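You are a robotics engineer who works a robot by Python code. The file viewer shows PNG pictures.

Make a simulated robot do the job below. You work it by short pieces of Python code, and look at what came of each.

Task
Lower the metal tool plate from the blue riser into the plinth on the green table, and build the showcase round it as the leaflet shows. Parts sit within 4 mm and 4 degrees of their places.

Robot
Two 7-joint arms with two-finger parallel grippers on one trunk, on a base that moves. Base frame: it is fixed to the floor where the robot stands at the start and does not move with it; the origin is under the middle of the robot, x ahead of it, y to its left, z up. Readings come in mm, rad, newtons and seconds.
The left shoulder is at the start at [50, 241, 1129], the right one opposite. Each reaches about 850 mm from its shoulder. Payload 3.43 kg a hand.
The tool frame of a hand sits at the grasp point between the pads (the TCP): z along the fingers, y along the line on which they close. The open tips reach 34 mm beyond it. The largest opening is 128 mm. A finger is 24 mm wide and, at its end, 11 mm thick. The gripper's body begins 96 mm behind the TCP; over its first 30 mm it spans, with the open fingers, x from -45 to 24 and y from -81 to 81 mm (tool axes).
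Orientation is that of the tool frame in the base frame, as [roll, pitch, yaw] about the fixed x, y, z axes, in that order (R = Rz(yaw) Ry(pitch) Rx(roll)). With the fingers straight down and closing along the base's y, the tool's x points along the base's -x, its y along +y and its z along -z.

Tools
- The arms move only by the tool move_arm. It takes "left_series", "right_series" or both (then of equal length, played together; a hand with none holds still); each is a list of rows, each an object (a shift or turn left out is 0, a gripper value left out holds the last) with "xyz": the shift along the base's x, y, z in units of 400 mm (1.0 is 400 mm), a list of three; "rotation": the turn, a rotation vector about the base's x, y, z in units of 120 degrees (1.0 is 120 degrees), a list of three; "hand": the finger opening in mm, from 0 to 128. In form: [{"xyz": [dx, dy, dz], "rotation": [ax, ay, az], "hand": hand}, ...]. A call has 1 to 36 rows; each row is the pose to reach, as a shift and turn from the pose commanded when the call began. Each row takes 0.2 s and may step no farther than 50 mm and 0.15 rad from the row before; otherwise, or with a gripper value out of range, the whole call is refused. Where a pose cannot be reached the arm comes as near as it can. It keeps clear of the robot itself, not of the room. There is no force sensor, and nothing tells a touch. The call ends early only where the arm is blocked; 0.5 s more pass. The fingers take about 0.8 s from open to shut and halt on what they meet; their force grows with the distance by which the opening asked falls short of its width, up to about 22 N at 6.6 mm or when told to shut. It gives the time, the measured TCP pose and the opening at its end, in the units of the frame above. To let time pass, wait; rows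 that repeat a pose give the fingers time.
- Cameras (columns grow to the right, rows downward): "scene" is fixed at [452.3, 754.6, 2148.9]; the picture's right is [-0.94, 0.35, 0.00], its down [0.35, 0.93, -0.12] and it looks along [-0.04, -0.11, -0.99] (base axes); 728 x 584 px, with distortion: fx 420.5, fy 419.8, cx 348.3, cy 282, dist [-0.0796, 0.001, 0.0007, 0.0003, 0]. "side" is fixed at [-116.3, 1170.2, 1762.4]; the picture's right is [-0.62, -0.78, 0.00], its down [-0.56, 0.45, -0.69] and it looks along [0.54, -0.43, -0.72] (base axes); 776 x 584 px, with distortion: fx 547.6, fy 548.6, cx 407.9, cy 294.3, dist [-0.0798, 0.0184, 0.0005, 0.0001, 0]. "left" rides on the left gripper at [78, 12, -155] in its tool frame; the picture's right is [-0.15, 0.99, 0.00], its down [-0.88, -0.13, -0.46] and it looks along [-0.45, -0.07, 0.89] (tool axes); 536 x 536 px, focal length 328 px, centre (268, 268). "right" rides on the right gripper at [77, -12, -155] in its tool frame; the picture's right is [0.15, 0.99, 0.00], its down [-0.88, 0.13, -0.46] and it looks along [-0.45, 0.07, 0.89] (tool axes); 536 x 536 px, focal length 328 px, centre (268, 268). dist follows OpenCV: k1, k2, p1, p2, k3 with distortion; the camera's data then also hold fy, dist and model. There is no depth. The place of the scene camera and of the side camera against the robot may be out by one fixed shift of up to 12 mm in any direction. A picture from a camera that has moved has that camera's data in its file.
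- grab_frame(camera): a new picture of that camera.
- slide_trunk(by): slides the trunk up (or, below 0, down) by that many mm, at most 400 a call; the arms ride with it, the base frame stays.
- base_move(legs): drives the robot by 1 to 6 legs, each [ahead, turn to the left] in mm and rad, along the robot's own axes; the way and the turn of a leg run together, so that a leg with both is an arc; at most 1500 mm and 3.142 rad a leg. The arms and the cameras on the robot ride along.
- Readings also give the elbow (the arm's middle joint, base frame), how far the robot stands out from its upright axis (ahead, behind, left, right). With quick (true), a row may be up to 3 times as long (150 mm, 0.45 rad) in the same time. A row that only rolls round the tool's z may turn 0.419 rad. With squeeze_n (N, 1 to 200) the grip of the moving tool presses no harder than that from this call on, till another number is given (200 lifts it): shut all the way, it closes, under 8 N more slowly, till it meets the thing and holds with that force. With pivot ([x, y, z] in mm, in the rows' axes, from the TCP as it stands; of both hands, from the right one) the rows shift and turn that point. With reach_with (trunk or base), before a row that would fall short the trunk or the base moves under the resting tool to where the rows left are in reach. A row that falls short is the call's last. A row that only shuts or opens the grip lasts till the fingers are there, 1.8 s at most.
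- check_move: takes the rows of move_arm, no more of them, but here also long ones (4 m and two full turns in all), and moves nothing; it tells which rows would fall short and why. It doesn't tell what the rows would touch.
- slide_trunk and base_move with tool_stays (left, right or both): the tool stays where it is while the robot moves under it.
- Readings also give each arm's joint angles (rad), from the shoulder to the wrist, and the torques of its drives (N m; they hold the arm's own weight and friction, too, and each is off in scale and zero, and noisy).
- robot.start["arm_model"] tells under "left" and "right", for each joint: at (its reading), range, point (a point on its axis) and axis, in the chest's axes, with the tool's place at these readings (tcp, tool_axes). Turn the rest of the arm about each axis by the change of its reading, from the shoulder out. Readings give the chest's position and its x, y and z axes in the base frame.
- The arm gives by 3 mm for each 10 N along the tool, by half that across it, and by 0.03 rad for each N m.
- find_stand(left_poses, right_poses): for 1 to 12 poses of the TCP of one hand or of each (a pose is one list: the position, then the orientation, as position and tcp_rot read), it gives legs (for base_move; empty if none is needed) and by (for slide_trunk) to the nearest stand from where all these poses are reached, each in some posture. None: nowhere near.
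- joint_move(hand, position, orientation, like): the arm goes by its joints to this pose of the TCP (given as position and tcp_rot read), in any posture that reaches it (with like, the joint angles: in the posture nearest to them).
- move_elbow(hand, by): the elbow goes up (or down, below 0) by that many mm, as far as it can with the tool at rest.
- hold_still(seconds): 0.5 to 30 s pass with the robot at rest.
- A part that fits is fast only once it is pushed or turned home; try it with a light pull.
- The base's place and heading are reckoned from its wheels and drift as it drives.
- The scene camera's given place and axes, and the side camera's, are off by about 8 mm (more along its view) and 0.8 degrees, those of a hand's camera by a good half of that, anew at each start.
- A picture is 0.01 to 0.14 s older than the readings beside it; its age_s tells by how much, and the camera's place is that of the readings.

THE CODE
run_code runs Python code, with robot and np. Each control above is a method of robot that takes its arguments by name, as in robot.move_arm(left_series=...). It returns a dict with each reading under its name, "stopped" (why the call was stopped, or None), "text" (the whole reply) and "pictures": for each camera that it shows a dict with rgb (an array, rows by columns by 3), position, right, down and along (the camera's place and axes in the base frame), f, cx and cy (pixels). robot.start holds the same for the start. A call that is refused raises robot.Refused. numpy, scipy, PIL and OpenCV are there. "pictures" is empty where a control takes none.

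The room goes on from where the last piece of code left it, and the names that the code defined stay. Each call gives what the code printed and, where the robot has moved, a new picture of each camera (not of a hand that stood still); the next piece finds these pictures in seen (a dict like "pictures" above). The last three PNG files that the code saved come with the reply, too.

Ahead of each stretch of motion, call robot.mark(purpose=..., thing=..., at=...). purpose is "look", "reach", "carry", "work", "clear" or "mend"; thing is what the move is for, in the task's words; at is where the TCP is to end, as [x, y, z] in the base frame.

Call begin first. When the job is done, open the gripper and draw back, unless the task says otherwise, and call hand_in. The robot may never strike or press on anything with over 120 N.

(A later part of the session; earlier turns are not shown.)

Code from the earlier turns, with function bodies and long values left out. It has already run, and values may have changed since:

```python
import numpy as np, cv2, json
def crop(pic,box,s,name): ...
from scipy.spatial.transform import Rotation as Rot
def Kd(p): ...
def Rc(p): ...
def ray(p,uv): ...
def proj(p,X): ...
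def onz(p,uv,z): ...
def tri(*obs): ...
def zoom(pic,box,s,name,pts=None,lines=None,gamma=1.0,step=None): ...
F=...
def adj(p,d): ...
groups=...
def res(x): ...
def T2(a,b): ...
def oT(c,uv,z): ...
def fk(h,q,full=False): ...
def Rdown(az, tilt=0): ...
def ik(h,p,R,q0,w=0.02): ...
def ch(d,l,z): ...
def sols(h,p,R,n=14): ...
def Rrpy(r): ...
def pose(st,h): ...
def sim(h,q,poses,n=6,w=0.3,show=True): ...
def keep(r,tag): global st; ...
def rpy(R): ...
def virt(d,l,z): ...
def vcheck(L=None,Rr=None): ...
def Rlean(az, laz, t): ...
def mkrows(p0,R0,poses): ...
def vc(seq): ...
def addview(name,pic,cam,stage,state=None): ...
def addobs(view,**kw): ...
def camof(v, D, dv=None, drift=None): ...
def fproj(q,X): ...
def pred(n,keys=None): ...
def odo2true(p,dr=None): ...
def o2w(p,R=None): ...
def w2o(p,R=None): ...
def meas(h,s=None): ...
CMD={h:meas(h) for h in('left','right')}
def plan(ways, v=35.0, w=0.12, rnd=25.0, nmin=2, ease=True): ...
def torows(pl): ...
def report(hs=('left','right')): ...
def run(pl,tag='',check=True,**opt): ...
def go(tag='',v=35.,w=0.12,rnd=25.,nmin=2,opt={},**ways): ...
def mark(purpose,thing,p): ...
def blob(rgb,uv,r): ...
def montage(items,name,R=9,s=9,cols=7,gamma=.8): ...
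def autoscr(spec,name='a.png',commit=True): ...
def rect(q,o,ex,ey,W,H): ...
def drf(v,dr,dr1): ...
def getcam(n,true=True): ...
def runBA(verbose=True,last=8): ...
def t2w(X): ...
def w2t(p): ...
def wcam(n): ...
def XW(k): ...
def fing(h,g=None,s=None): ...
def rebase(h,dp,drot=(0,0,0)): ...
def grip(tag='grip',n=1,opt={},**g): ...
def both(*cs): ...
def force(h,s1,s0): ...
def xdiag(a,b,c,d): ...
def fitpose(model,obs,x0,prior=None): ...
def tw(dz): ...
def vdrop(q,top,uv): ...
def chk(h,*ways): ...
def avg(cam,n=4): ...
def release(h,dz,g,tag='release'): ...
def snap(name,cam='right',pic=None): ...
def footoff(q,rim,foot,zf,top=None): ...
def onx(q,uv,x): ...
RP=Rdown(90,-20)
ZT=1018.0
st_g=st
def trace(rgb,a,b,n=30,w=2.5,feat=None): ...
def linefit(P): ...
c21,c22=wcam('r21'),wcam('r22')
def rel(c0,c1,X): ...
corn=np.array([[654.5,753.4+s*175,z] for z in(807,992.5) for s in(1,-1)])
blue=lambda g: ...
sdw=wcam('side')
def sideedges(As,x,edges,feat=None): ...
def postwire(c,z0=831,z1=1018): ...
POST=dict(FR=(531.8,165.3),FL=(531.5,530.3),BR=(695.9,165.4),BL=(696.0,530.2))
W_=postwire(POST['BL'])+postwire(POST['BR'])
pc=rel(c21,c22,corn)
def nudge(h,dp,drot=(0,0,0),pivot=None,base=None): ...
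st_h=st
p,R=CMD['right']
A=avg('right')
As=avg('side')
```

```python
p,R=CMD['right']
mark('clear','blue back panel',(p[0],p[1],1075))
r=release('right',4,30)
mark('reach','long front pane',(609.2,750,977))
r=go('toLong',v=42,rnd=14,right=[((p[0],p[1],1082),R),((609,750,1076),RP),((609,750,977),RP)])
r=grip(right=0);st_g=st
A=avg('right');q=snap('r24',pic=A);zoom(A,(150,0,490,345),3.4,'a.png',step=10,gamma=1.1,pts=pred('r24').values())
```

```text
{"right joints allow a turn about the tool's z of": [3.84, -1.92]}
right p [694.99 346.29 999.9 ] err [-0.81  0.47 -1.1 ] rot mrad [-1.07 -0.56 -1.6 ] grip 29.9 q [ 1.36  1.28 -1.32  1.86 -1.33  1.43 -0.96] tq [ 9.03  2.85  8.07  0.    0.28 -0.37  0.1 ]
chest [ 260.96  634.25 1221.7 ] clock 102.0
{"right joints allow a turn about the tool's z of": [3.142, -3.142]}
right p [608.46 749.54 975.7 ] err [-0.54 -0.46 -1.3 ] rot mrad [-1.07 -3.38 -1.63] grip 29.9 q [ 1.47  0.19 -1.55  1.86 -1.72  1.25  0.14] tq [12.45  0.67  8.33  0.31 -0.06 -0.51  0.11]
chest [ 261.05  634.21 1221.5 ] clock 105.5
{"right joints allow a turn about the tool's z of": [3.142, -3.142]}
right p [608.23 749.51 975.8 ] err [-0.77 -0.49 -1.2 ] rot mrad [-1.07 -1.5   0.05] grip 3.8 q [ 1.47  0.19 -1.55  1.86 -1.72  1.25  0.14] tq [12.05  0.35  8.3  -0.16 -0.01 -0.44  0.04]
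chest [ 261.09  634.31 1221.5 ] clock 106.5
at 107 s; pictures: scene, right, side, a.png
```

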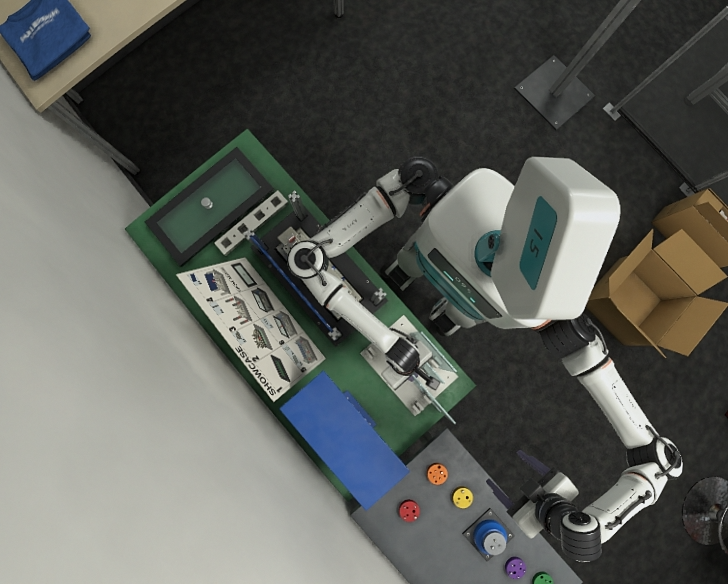

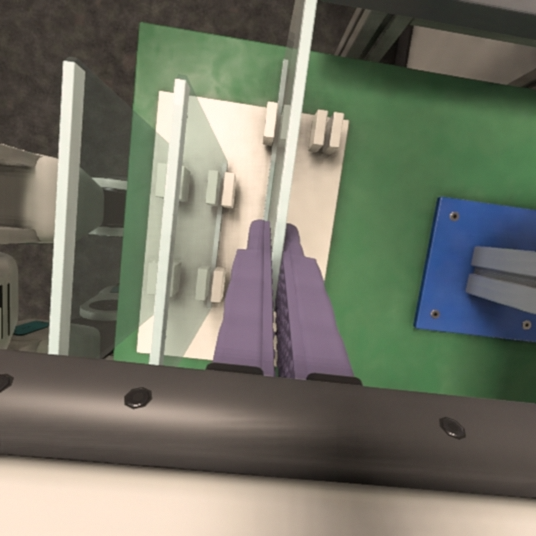

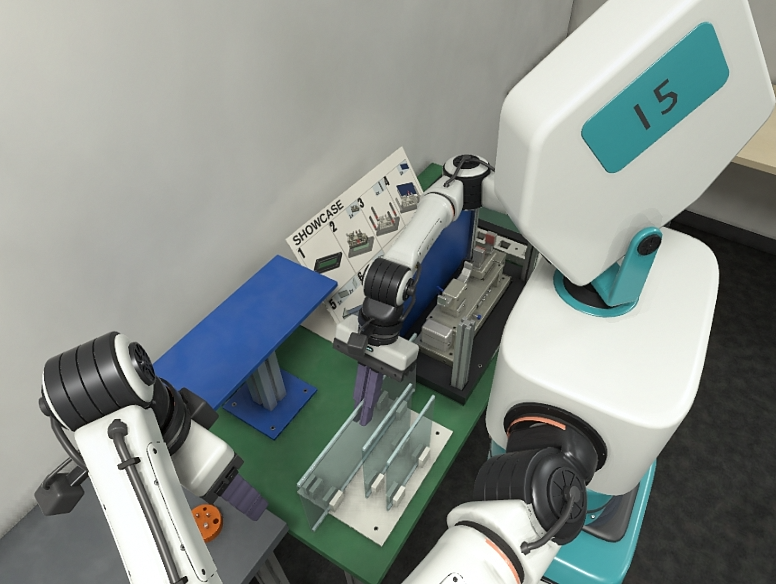

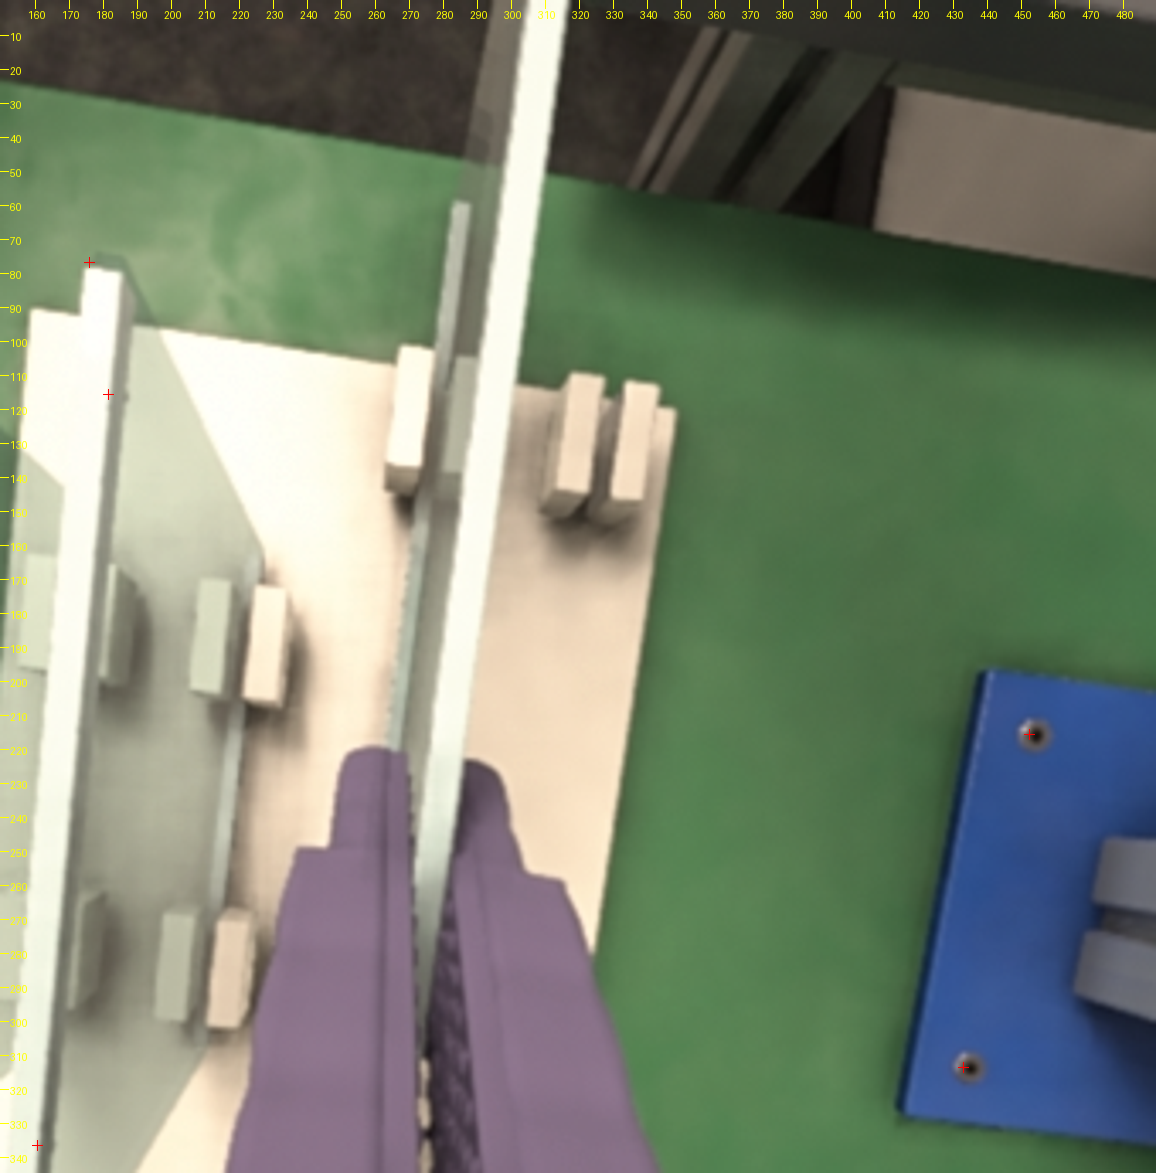

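```python
addobs('r24',riserS2=(453.8,215.7),riserS1=(434.5,313.5))
mark('carry','long front pane',(531.6,345,1001))
RP2=nudge('right',(0,0,0),(-2,0,0))[1]
r=go('longOver',v=32,rnd=22,right=[((609,750,1210),RP),((570,480,1212),RP2),((531.6,345,1210),RP2),((531.6,345,1196),RP2)])
print(force('right',st,st_g))
A=avg('right');q=snap('r25',pic=A);zoom(A,(250,20,330,110),12,'a.png',step=5,gamma=1.2);zoom(A,(240,0,480,360),3.4,'b.png',step=10,gamma=.8,pts=pred('r25').values())
As=avg('side');zoom(As,(440,130,560,340),5.5,'c.png')
```

```text
{"right joints allow a turn about the tool's z of": [3.491, -2.443]}
right p [ 529.26  345.36 1194.7 ] err [-2.34  0.36 -1.3 ] rot mrad [ 0.93 -1.5   0.06] grip 4.1 q [ 1.53  1.51 -0.75  2.2  -0.82  1.89 -0.57] tq [ 5.5   0.58  6.31 -3.2   0.33 -0.52  0.09]
chest [ 259.89  635.4  1225.7 ] clock 111.6
[ 2.23  1.65 -9.92]
at 112 s; pictures: scene, right, side, a.png, b.png, c.png
```

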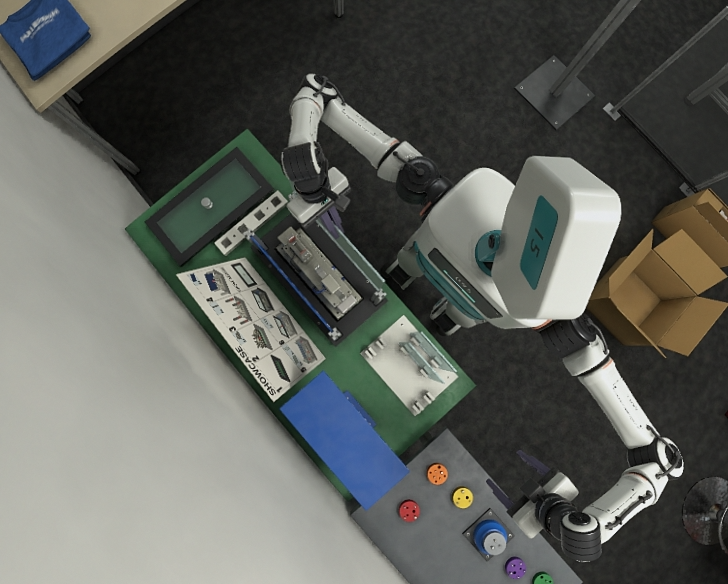

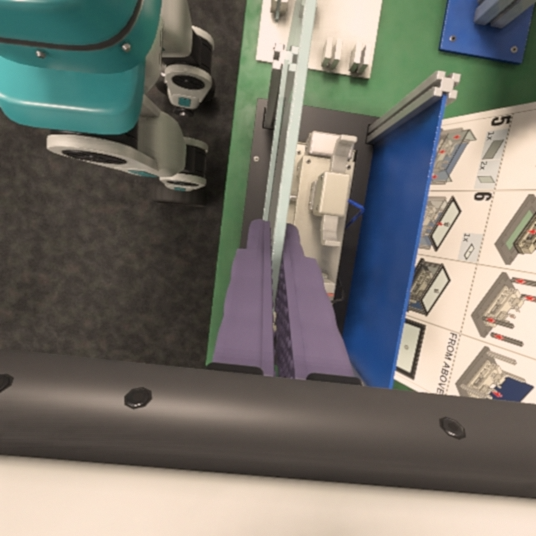

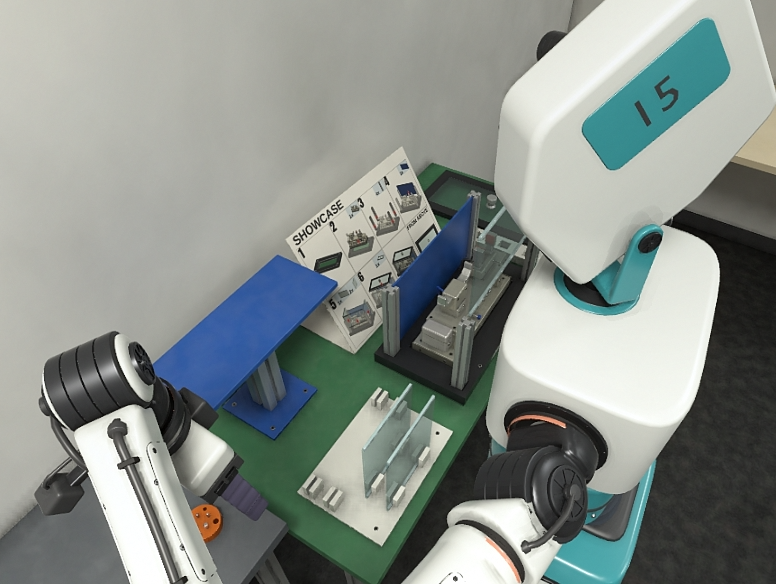

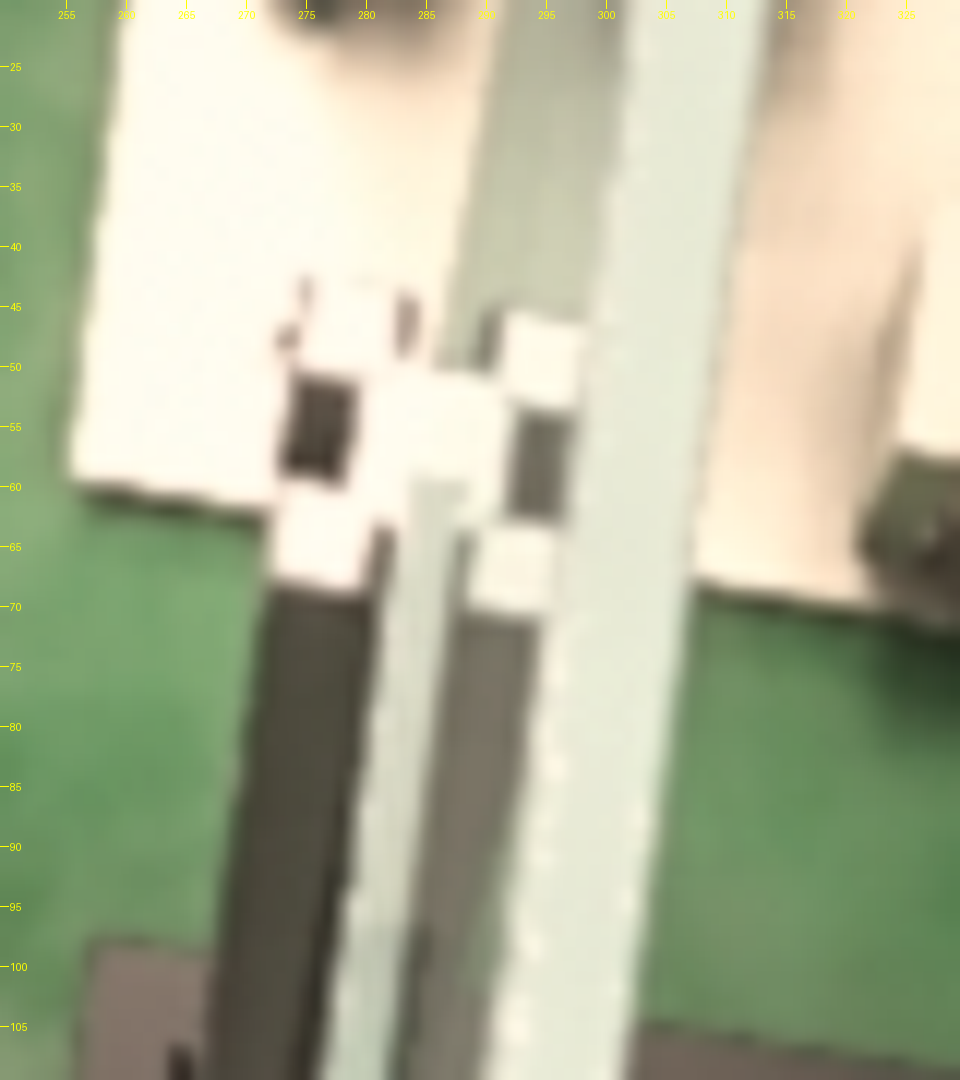

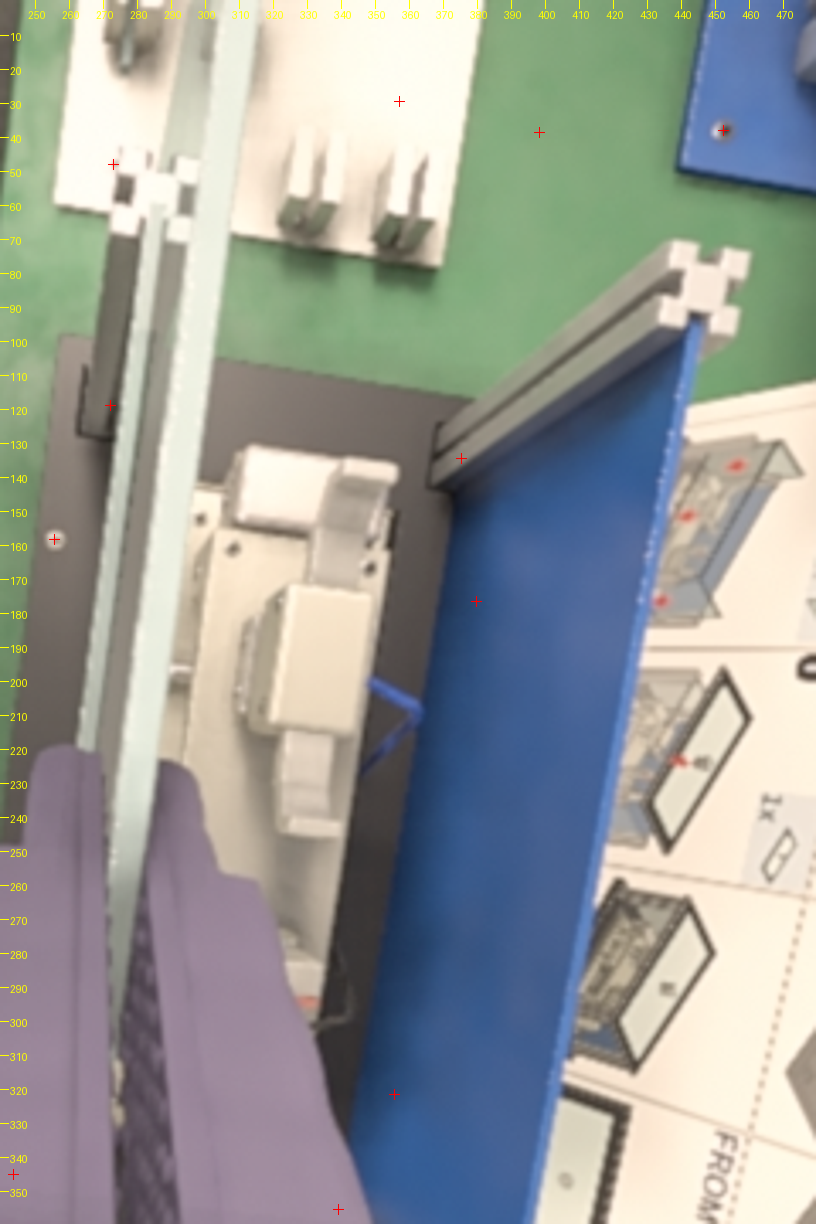

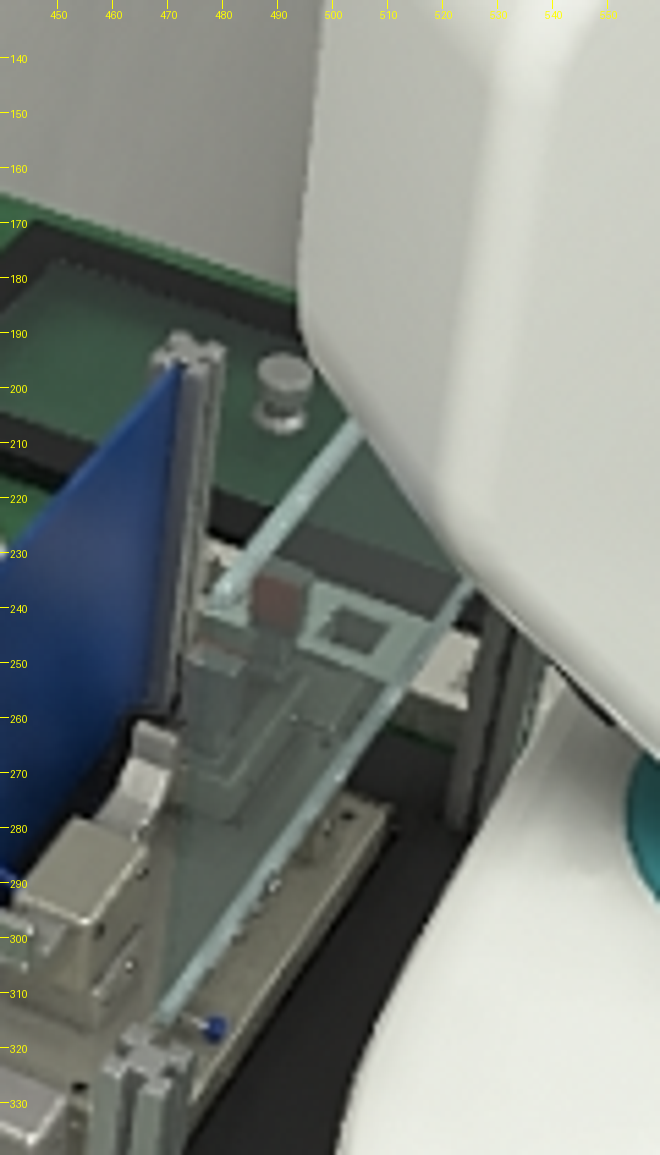

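```python
addobs('r25',scrB=(255.5,158),riserS1=(452,37.8),tBL=xdiag((437,70),(460.5,73.5),(456,98),(432.7,95)))
addobs('r23',**{}) 
groups.append(['tFL','tBL','tFR']);addobs('r25',tFL=(285.5,56.7))
addobs('r22',tBL=tuple(fproj(wcam('r22'),np.array([696.3,530.1,1018.]))[0])) if 0 else None
runBA(last=2)
c24,c25=wcam('r24'),wcam('r25')
corn=np.array([[609.0,753.5+s*175,z] for z in(807,992.5) for s in(1,-1)]);pc=rel(c24,c25,corn);print(pc,'pick strip end',onz(c24,(285.7,59),813))
zb=pc[:2,2].mean()
print('strip end',onz(c25,(286,59.3),pc[0,2]+6),'groove',onz(c25,[(280.3,63),(288.7,63.5),(279.7,69),(288.3,70.2),(271.8,68)],ZT).ravel(),'tFL',onz(c25,(285.5,56.7),ZT),'tBL',onz(c25,F['tBL']['r25'],ZT))
def lines(cam,rgb,specs):
    for lab,a,b,z,ft in specs:
        B=onz(cam,trace(rgb,a,b,feat=ft),z);c,s=linefit(B);print(lab,'x',np.polyval(c,[B[:,1].mean()]),'slope mrad %.1f rms %.2f'%(c[0]*1e3,s),'lat',B[[0,-1],1])
lines(c25,A['rgb'],[('bottom front',(280.7,75),(262.3,212),zb,None),('top back',(307,72),(301.5,108),zb+185.5,None),('top back2',(307,72),(295,145),zb+185.5,None),('top front',(294.7,75),(275.8,212),zb+185.5,None),('blue top back',(444.5,105),(397,352),1017,blue)])
Ac=avg('scene');zoom(Ac,(280,180,400,310),8,'a.png')
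```

```text
cost 114.4 n 368
[[ 0.77  3.86  1.76  1.33 -4.04 -5.26]
 [-0.82  0.84  8.79 -1.05 -0.54  6.46]]
sd [0.74 1.14 1.12 1.3  1.27 1.29 0.7  0.82 1.28 1.13 1.01 0.92]
drift [ 21.87  12.16 -10.14] [ 0.26 -0.87 -0.54]
r24 2 0.1 [-0.58 -0.09  0.21  0.14 -1.11 -0.06] []
r25 3 0.09 [ 0.07  0.06 -0.1  -0.11  0.28  0.07] []
[[ 531.19  524.49 1027.35]
 [ 530.82  174.49 1026.8 ]
 [ 530.74  524.19 1212.84]
 [ 530.37  174.19 1212.29]] pick strip end [609.82 924.73 813.  ]
strip end [ 532.3   520.49 1033.35] groove [ 527.92  523.68 1018.    536.13  524.5  1018.    528.07  518.16 1018.    536.58  518.37 1018.    520.29  517.88 1018.  ] tFL [ 532.18  530.14 1018.  ] tBL [ 697.37  529.89 1018.  ]
bottom front x [529.3] slope mrad 3.6 rms 0.09 lat [508.89 378.55]
top back x [533.6] slope mrad 0.9 rms 0.03 lat [430.63 415.97]
top back2 x [533.62] slope mrad -1.7 rms 0.02 lat [430.64 400.44]
top front x [528.62] slope mrad 1.7 rms 0.05 lat [428.65 370.87]
blue top back x [699.5] slope mrad 3.7 rms 0.18 lat [510.45 245.58]
at 112 s; pictures: a.png
```

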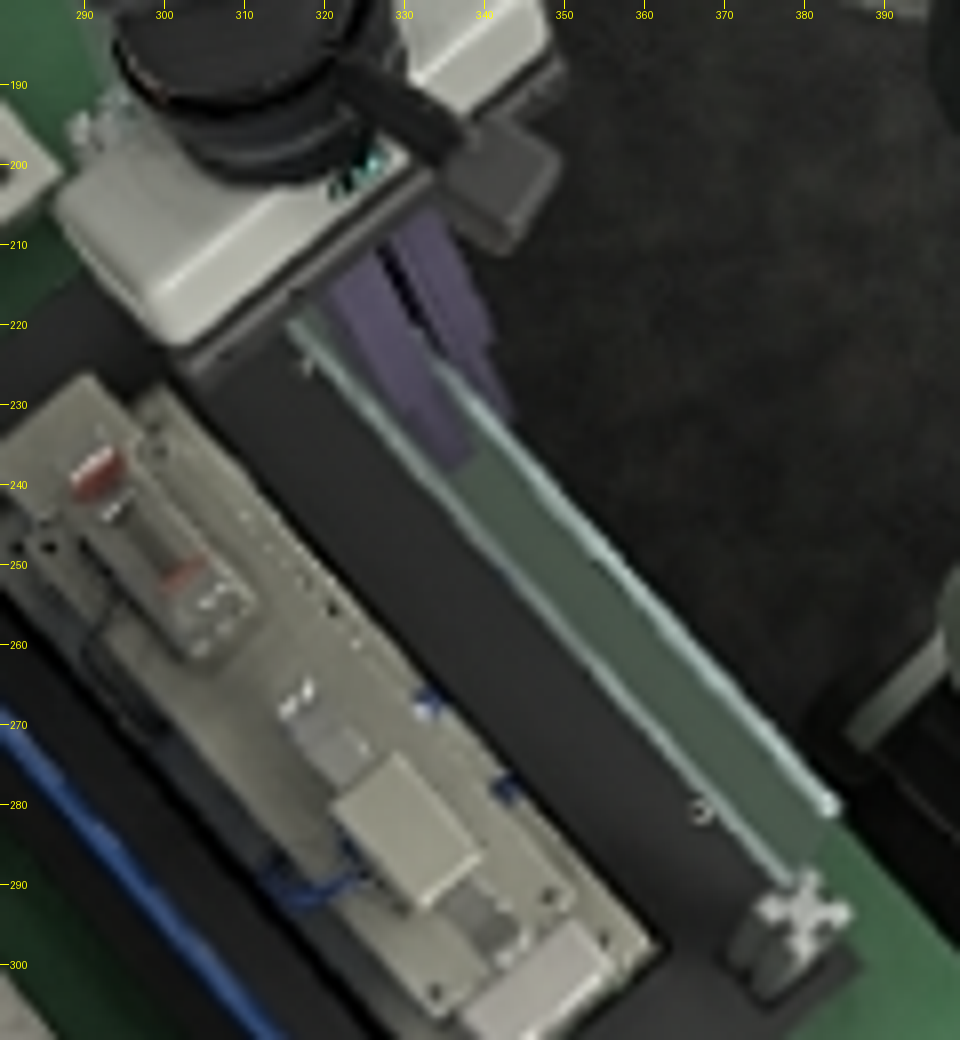

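```python
st_h=st
p,R=nudge('right',(0.6,-0.9,0),(-1,0,1.5),(531.5,348,1027))
r=go('longIn1',v=6,rnd=0,right=[(p-[0,0,2],R),(p-[0,0,27],R)])
print(force('right',st,st_h))
A=avg('right');zoom(A,(250,0,330,110),10,'a.png',step=5,gamma=1.2);As=avg('side');zoom(As,(440,190,560,340),7,'b.png')
```

```text
{"right joints allow a turn about the tool's z of": [3.665, -2.269]}
right p [ 532.99  343.63 1169.  ] err [ 0.79 -0.64 -0.  ] rot mrad [ 1.94 -3.38 -3.12] grip 4.1 q [ 1.47  1.59 -0.8   2.25 -0.87  1.8  -0.66] tq [ 4.37  1.18  6.58 -3.42  0.37 -0.5   0.07]
chest [ 259.89  635.4  1225.7 ] clock 113.5
[-0.14 -0.42 -0.79]
at 113 s; pictures: scene, right, side, a.png, b.png
```

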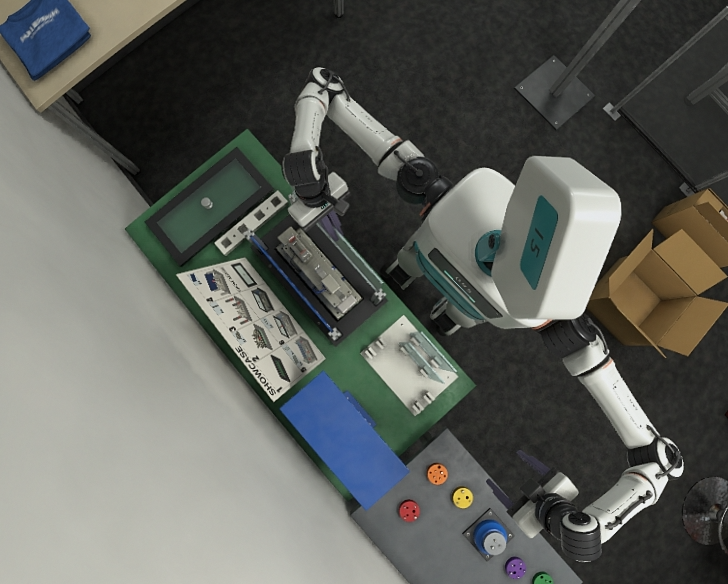

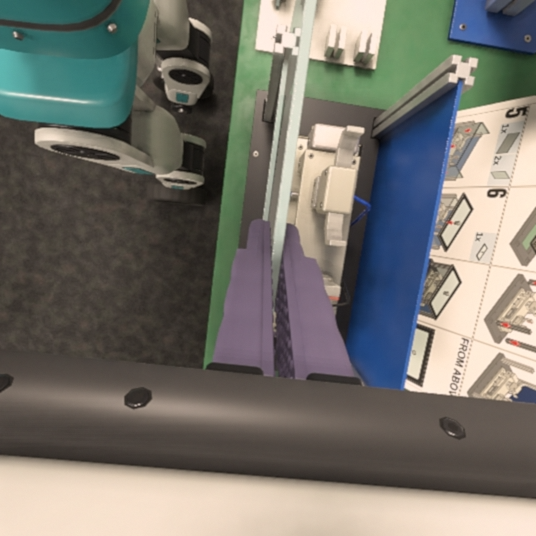

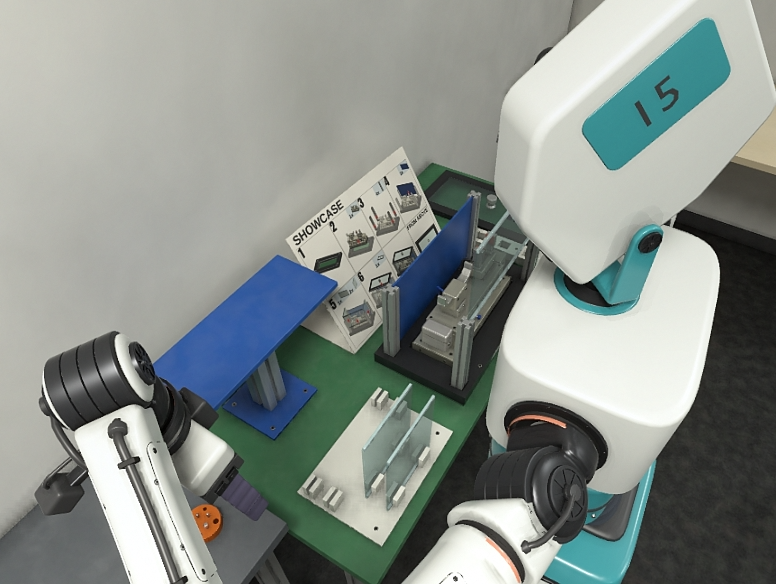

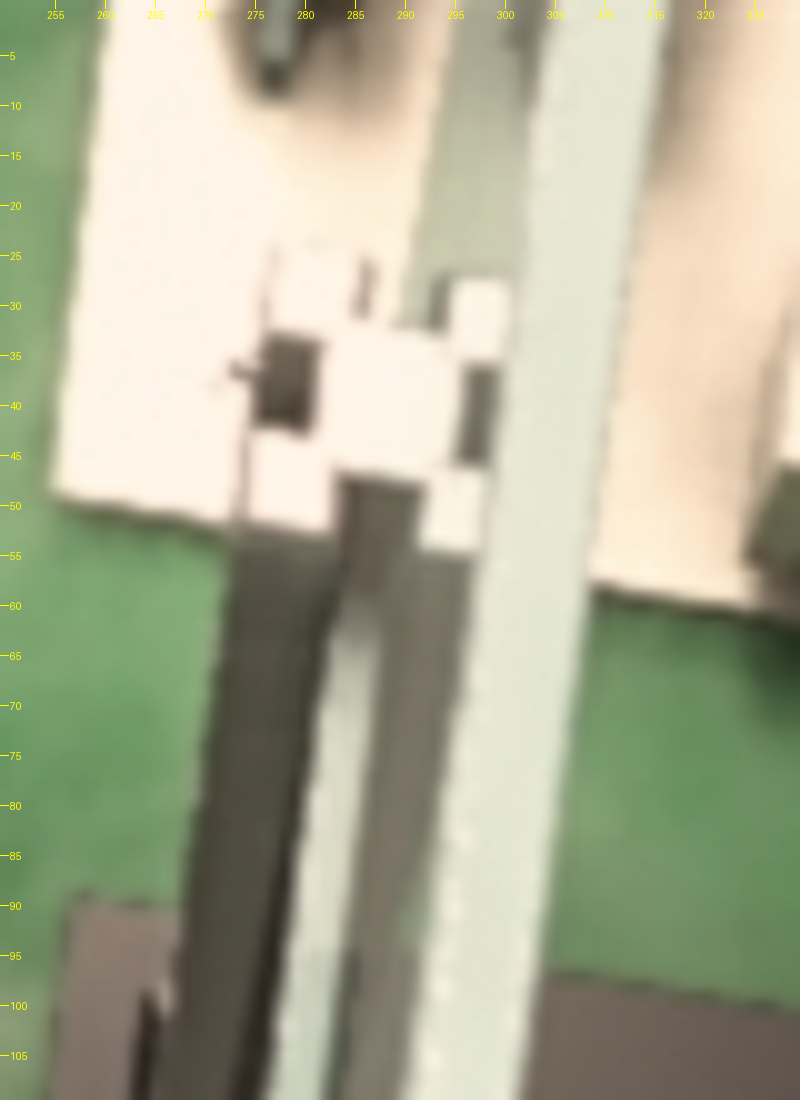

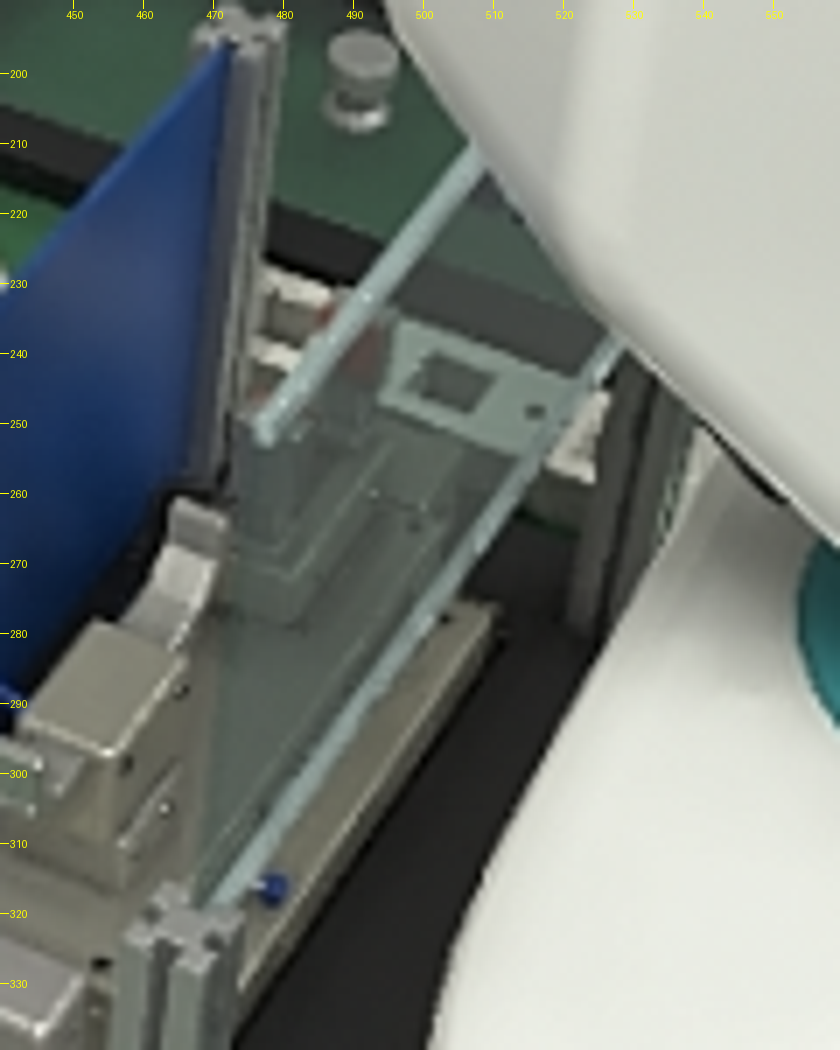

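```python
p,R=CMD['right'];st_h=st
r=go('longIn2',v=18,rnd=0,right=[((p[0]-.2,p[1]+.3,996),R)])
print(force('right',st,st_h))
A=avg('right');q=snap('r26',pic=A);As=avg('side');zoom(As,(420,190,560,400),5.5,'b.png')
```

```text
{"right joints allow a turn about the tool's z of": [3.84, -2.094]}
right p [ 529.76  345.27 1000.6 ] err [-2.24  0.7   4.6 ] rot mrad [ 3.94 -4.32 -3.47] grip 4.1 q [ 1.18  1.8  -1.24  2.44 -1.27  1.26 -0.93] tq [-0.02  3.26  3.72 -0.41 -0.46  0.1   0.1 ]
chest [ 258.4   634.25 1222.6 ] clock 116.2
[ -3.33  -0.18 -12.79]
at 116 s; pictures: scene, right, side, b.png
```

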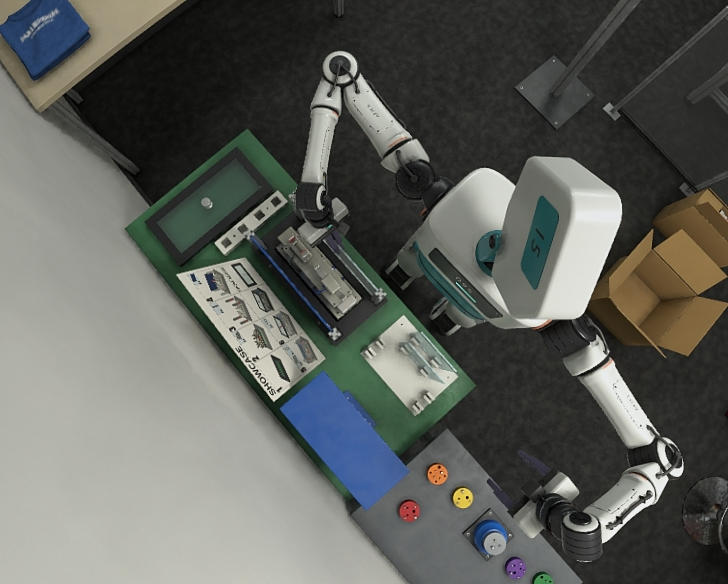

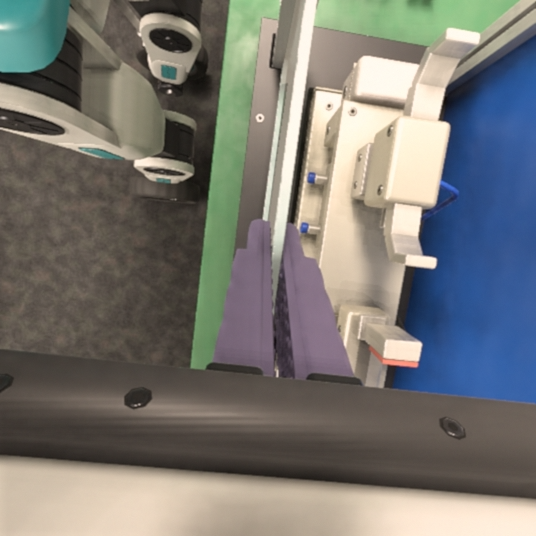

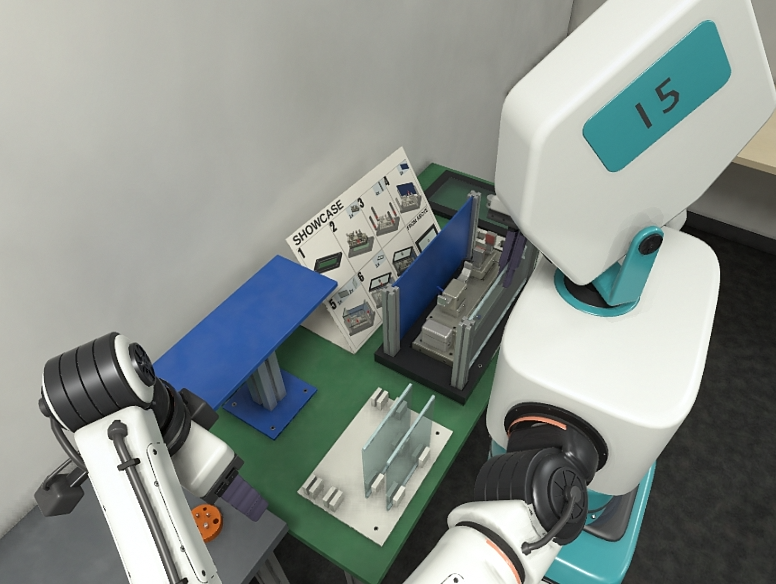

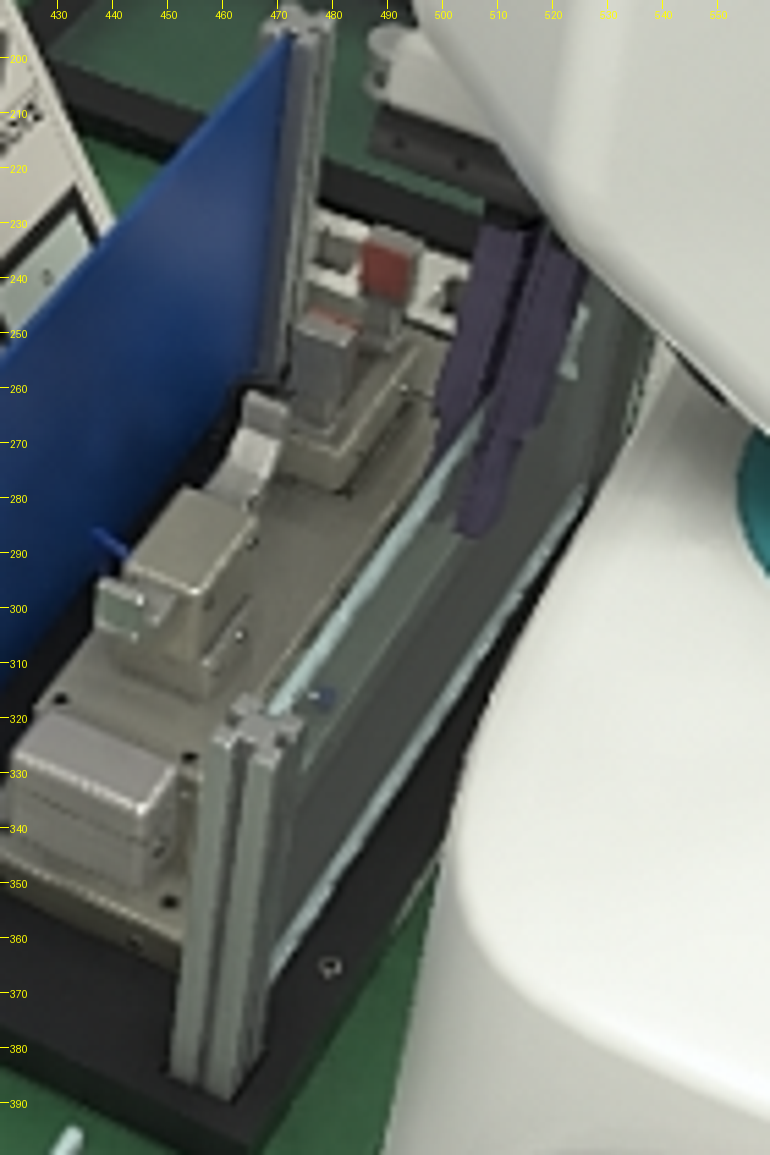

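```python
RS=Rdown(90,-10);RS0=Rdown(0,-10)
p,R=CMD['right']
chk('right',((p[0],p[1],1100),R),((564,752,1076),RS),((564,752,977),RS),((564,752,1210),RS),((612,530,1210),RS0),((612,530,996),RS0),((612,530,1080),RS0),((519,752,1076),RS),((519,752,977),RS),((519,752,1210),RS),((612,165,1210),RS0),((612,165,996),RS0))
mark('clear','long front pane',(p[0],p[1],1075))
r=release('right',3,28)
mark('reach','short left pane',(564.3,752,977))
r=go('toSh1',v=42,rnd=14,right=[((p[0],p[1],1088),R),((560,540,1100),Rdown(90,-15)),((564.3,752,1072),RS),((564.3,752,977),RS)])
r=grip(right=0);st_g=st
A=avg('right');q=snap('r27',pic=A);zoom(A,(150,0,536,345),3.2,'a.png',step=10,gamma=1.1,pts=pred('r27').values())
```

```text
right hand would fall short: row 11, 12 (row 11: joint 1, 6 at its end (1 is at the shoulder); short by 55.0 mm and 0.157 rad; another posture of the arm reaches the last pose; with reach_with the robot looks for a place from which the rows are in reach)
{"right joints allow a turn about the tool's z of": [3.84, -2.094]}
right p [529.53 345.79 997.4 ] err [-2.48  1.22 -1.6 ] rot mrad [ 3.94 -2.44 -2.79] grip 27.9 q [ 1.18  1.8  -1.24  2.44 -1.28  1.25 -0.93] tq [ 3.2   4.56  6.44 -0.34  0.36 -0.33  0.04]
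chest [ 260.43  635.41 1223.1 ] clock 117.0
{"right joints allow a turn about the tool's z of": [2.793, -3.316]}
right p [563.41 749.91 975.9 ] err [-0.89 -2.09 -1.1 ] rot mrad [-3.54 -2.55 -2.85] grip 27.9 q [ 1.49  0.04 -1.55  1.85 -1.69  1.45  0.29] tq [11.78  0.6   8.26  0.16 -0.02 -0.3   0.11]
chest [ 258.96  634.04 1220.5 ] clock 120.7
{"right joints allow a turn about the tool's z of": [2.793, -3.316]}
right p [563.31 749.95 975.9 ] err [-0.99 -2.05 -1.1 ] rot mrad [-3.54 -2.55 -2.85] grip 3.7 q [ 1.49  0.04 -1.55  1.85 -1.69  1.45  0.29] tq [11.38  0.32  8.19 -0.4  -0.04 -0.21  0.03]
chest [ 259.03  634.23 1220.4 ] clock 121.4
at 121 s; pictures: scene, right, side, a.png
```

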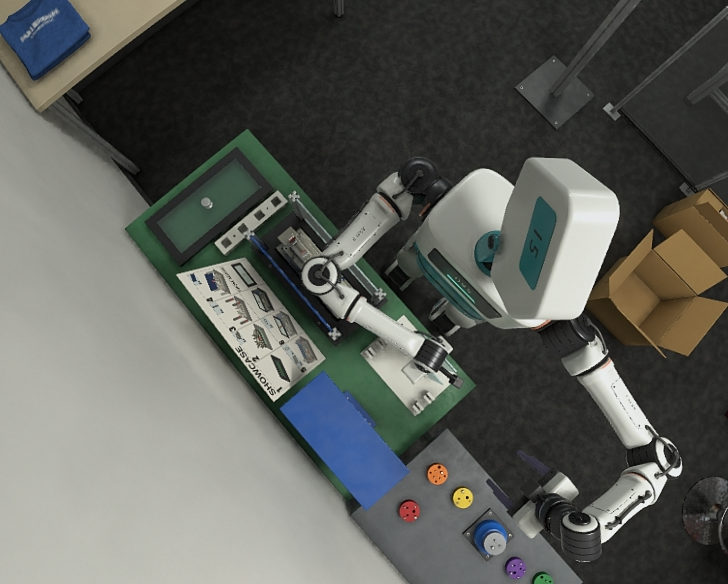

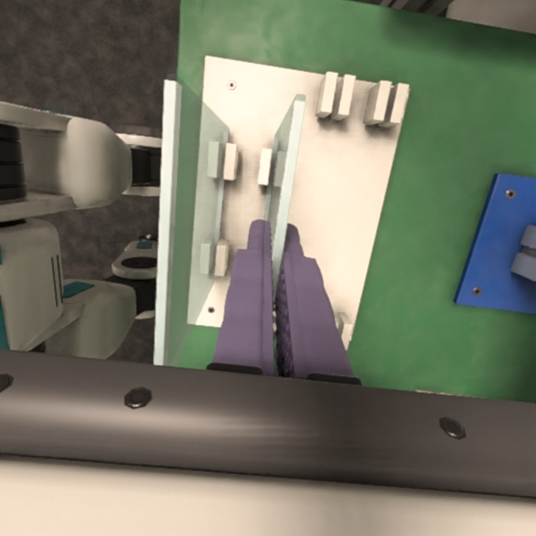

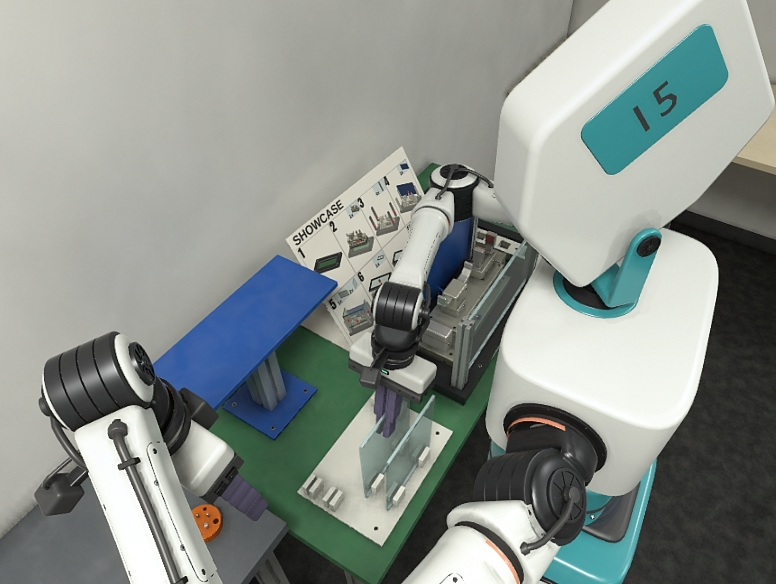

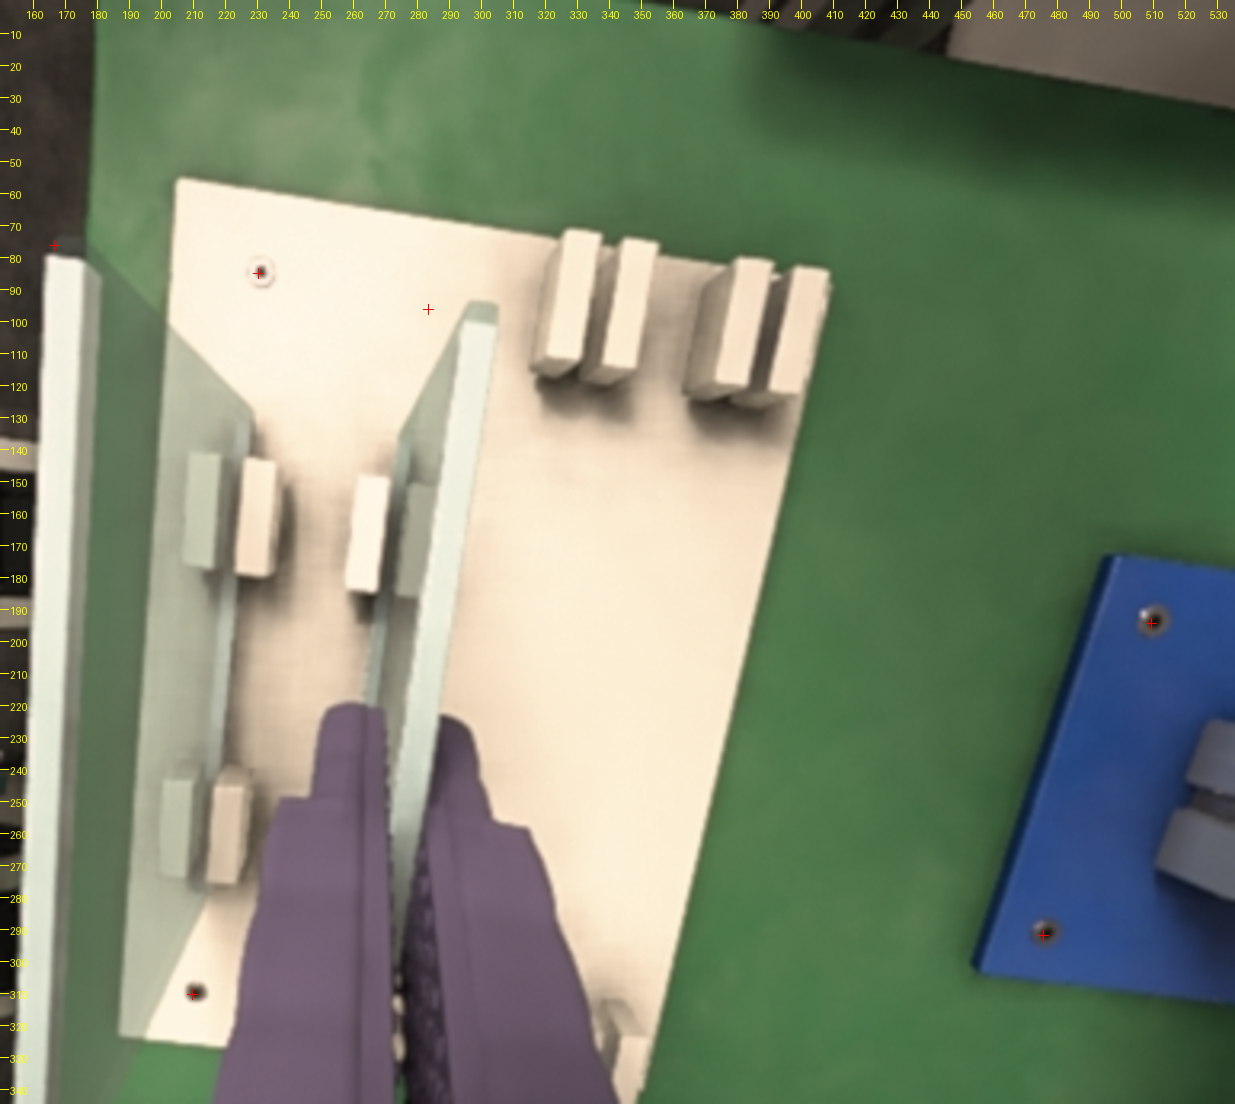

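```python
addobs('r27',pr2=(230.9,84.6),pr1=(210.4,309.5),riserS2=(509.8,193.5),riserS1=(476.3,290.7))
mark('carry','short left pane',(611,530.2,1001))
r=go('sh1Over',v=32,rnd=20,right=[((564.3,752,1212),RS),((611.5,530.5,1212),RS0),((611.5,530.5,1196),RS0)])
print(st['right_elbow'])
A=avg('right');q=snap('r28',pic=A);zoom(A,(245,85,325,175),12,'a.png',step=5,gamma=1.1);zoom(A,(200,60,536,380),3.4,'b.png',step=10,gamma=.8,pts=pred('r28').values())
As=avg('side');zoom(As,(370,180,490,350),6,'c.png')
```

```text
{"right joints allow a turn about the tool's z of": [1.571, -4.538]}
right p [ 610.28  530.17 1194.7 ] err [-1.22 -0.33 -1.3 ] rot mrad [ 0.58  1.53 -1.5 ] grip 3.7 q [ 2.1   0.63 -1.41  2.06 -1.14  1.76  1.54] tq [10.27  0.15  7.2  -3.78 -0.11  0.02  0.01]
chest [ 260.47  634.65 1225.  ] clock 126.4
[417.3, 409.7, 1359.3]
at 126 s; pictures: scene, right, side, a.png, b.png, c.png
```

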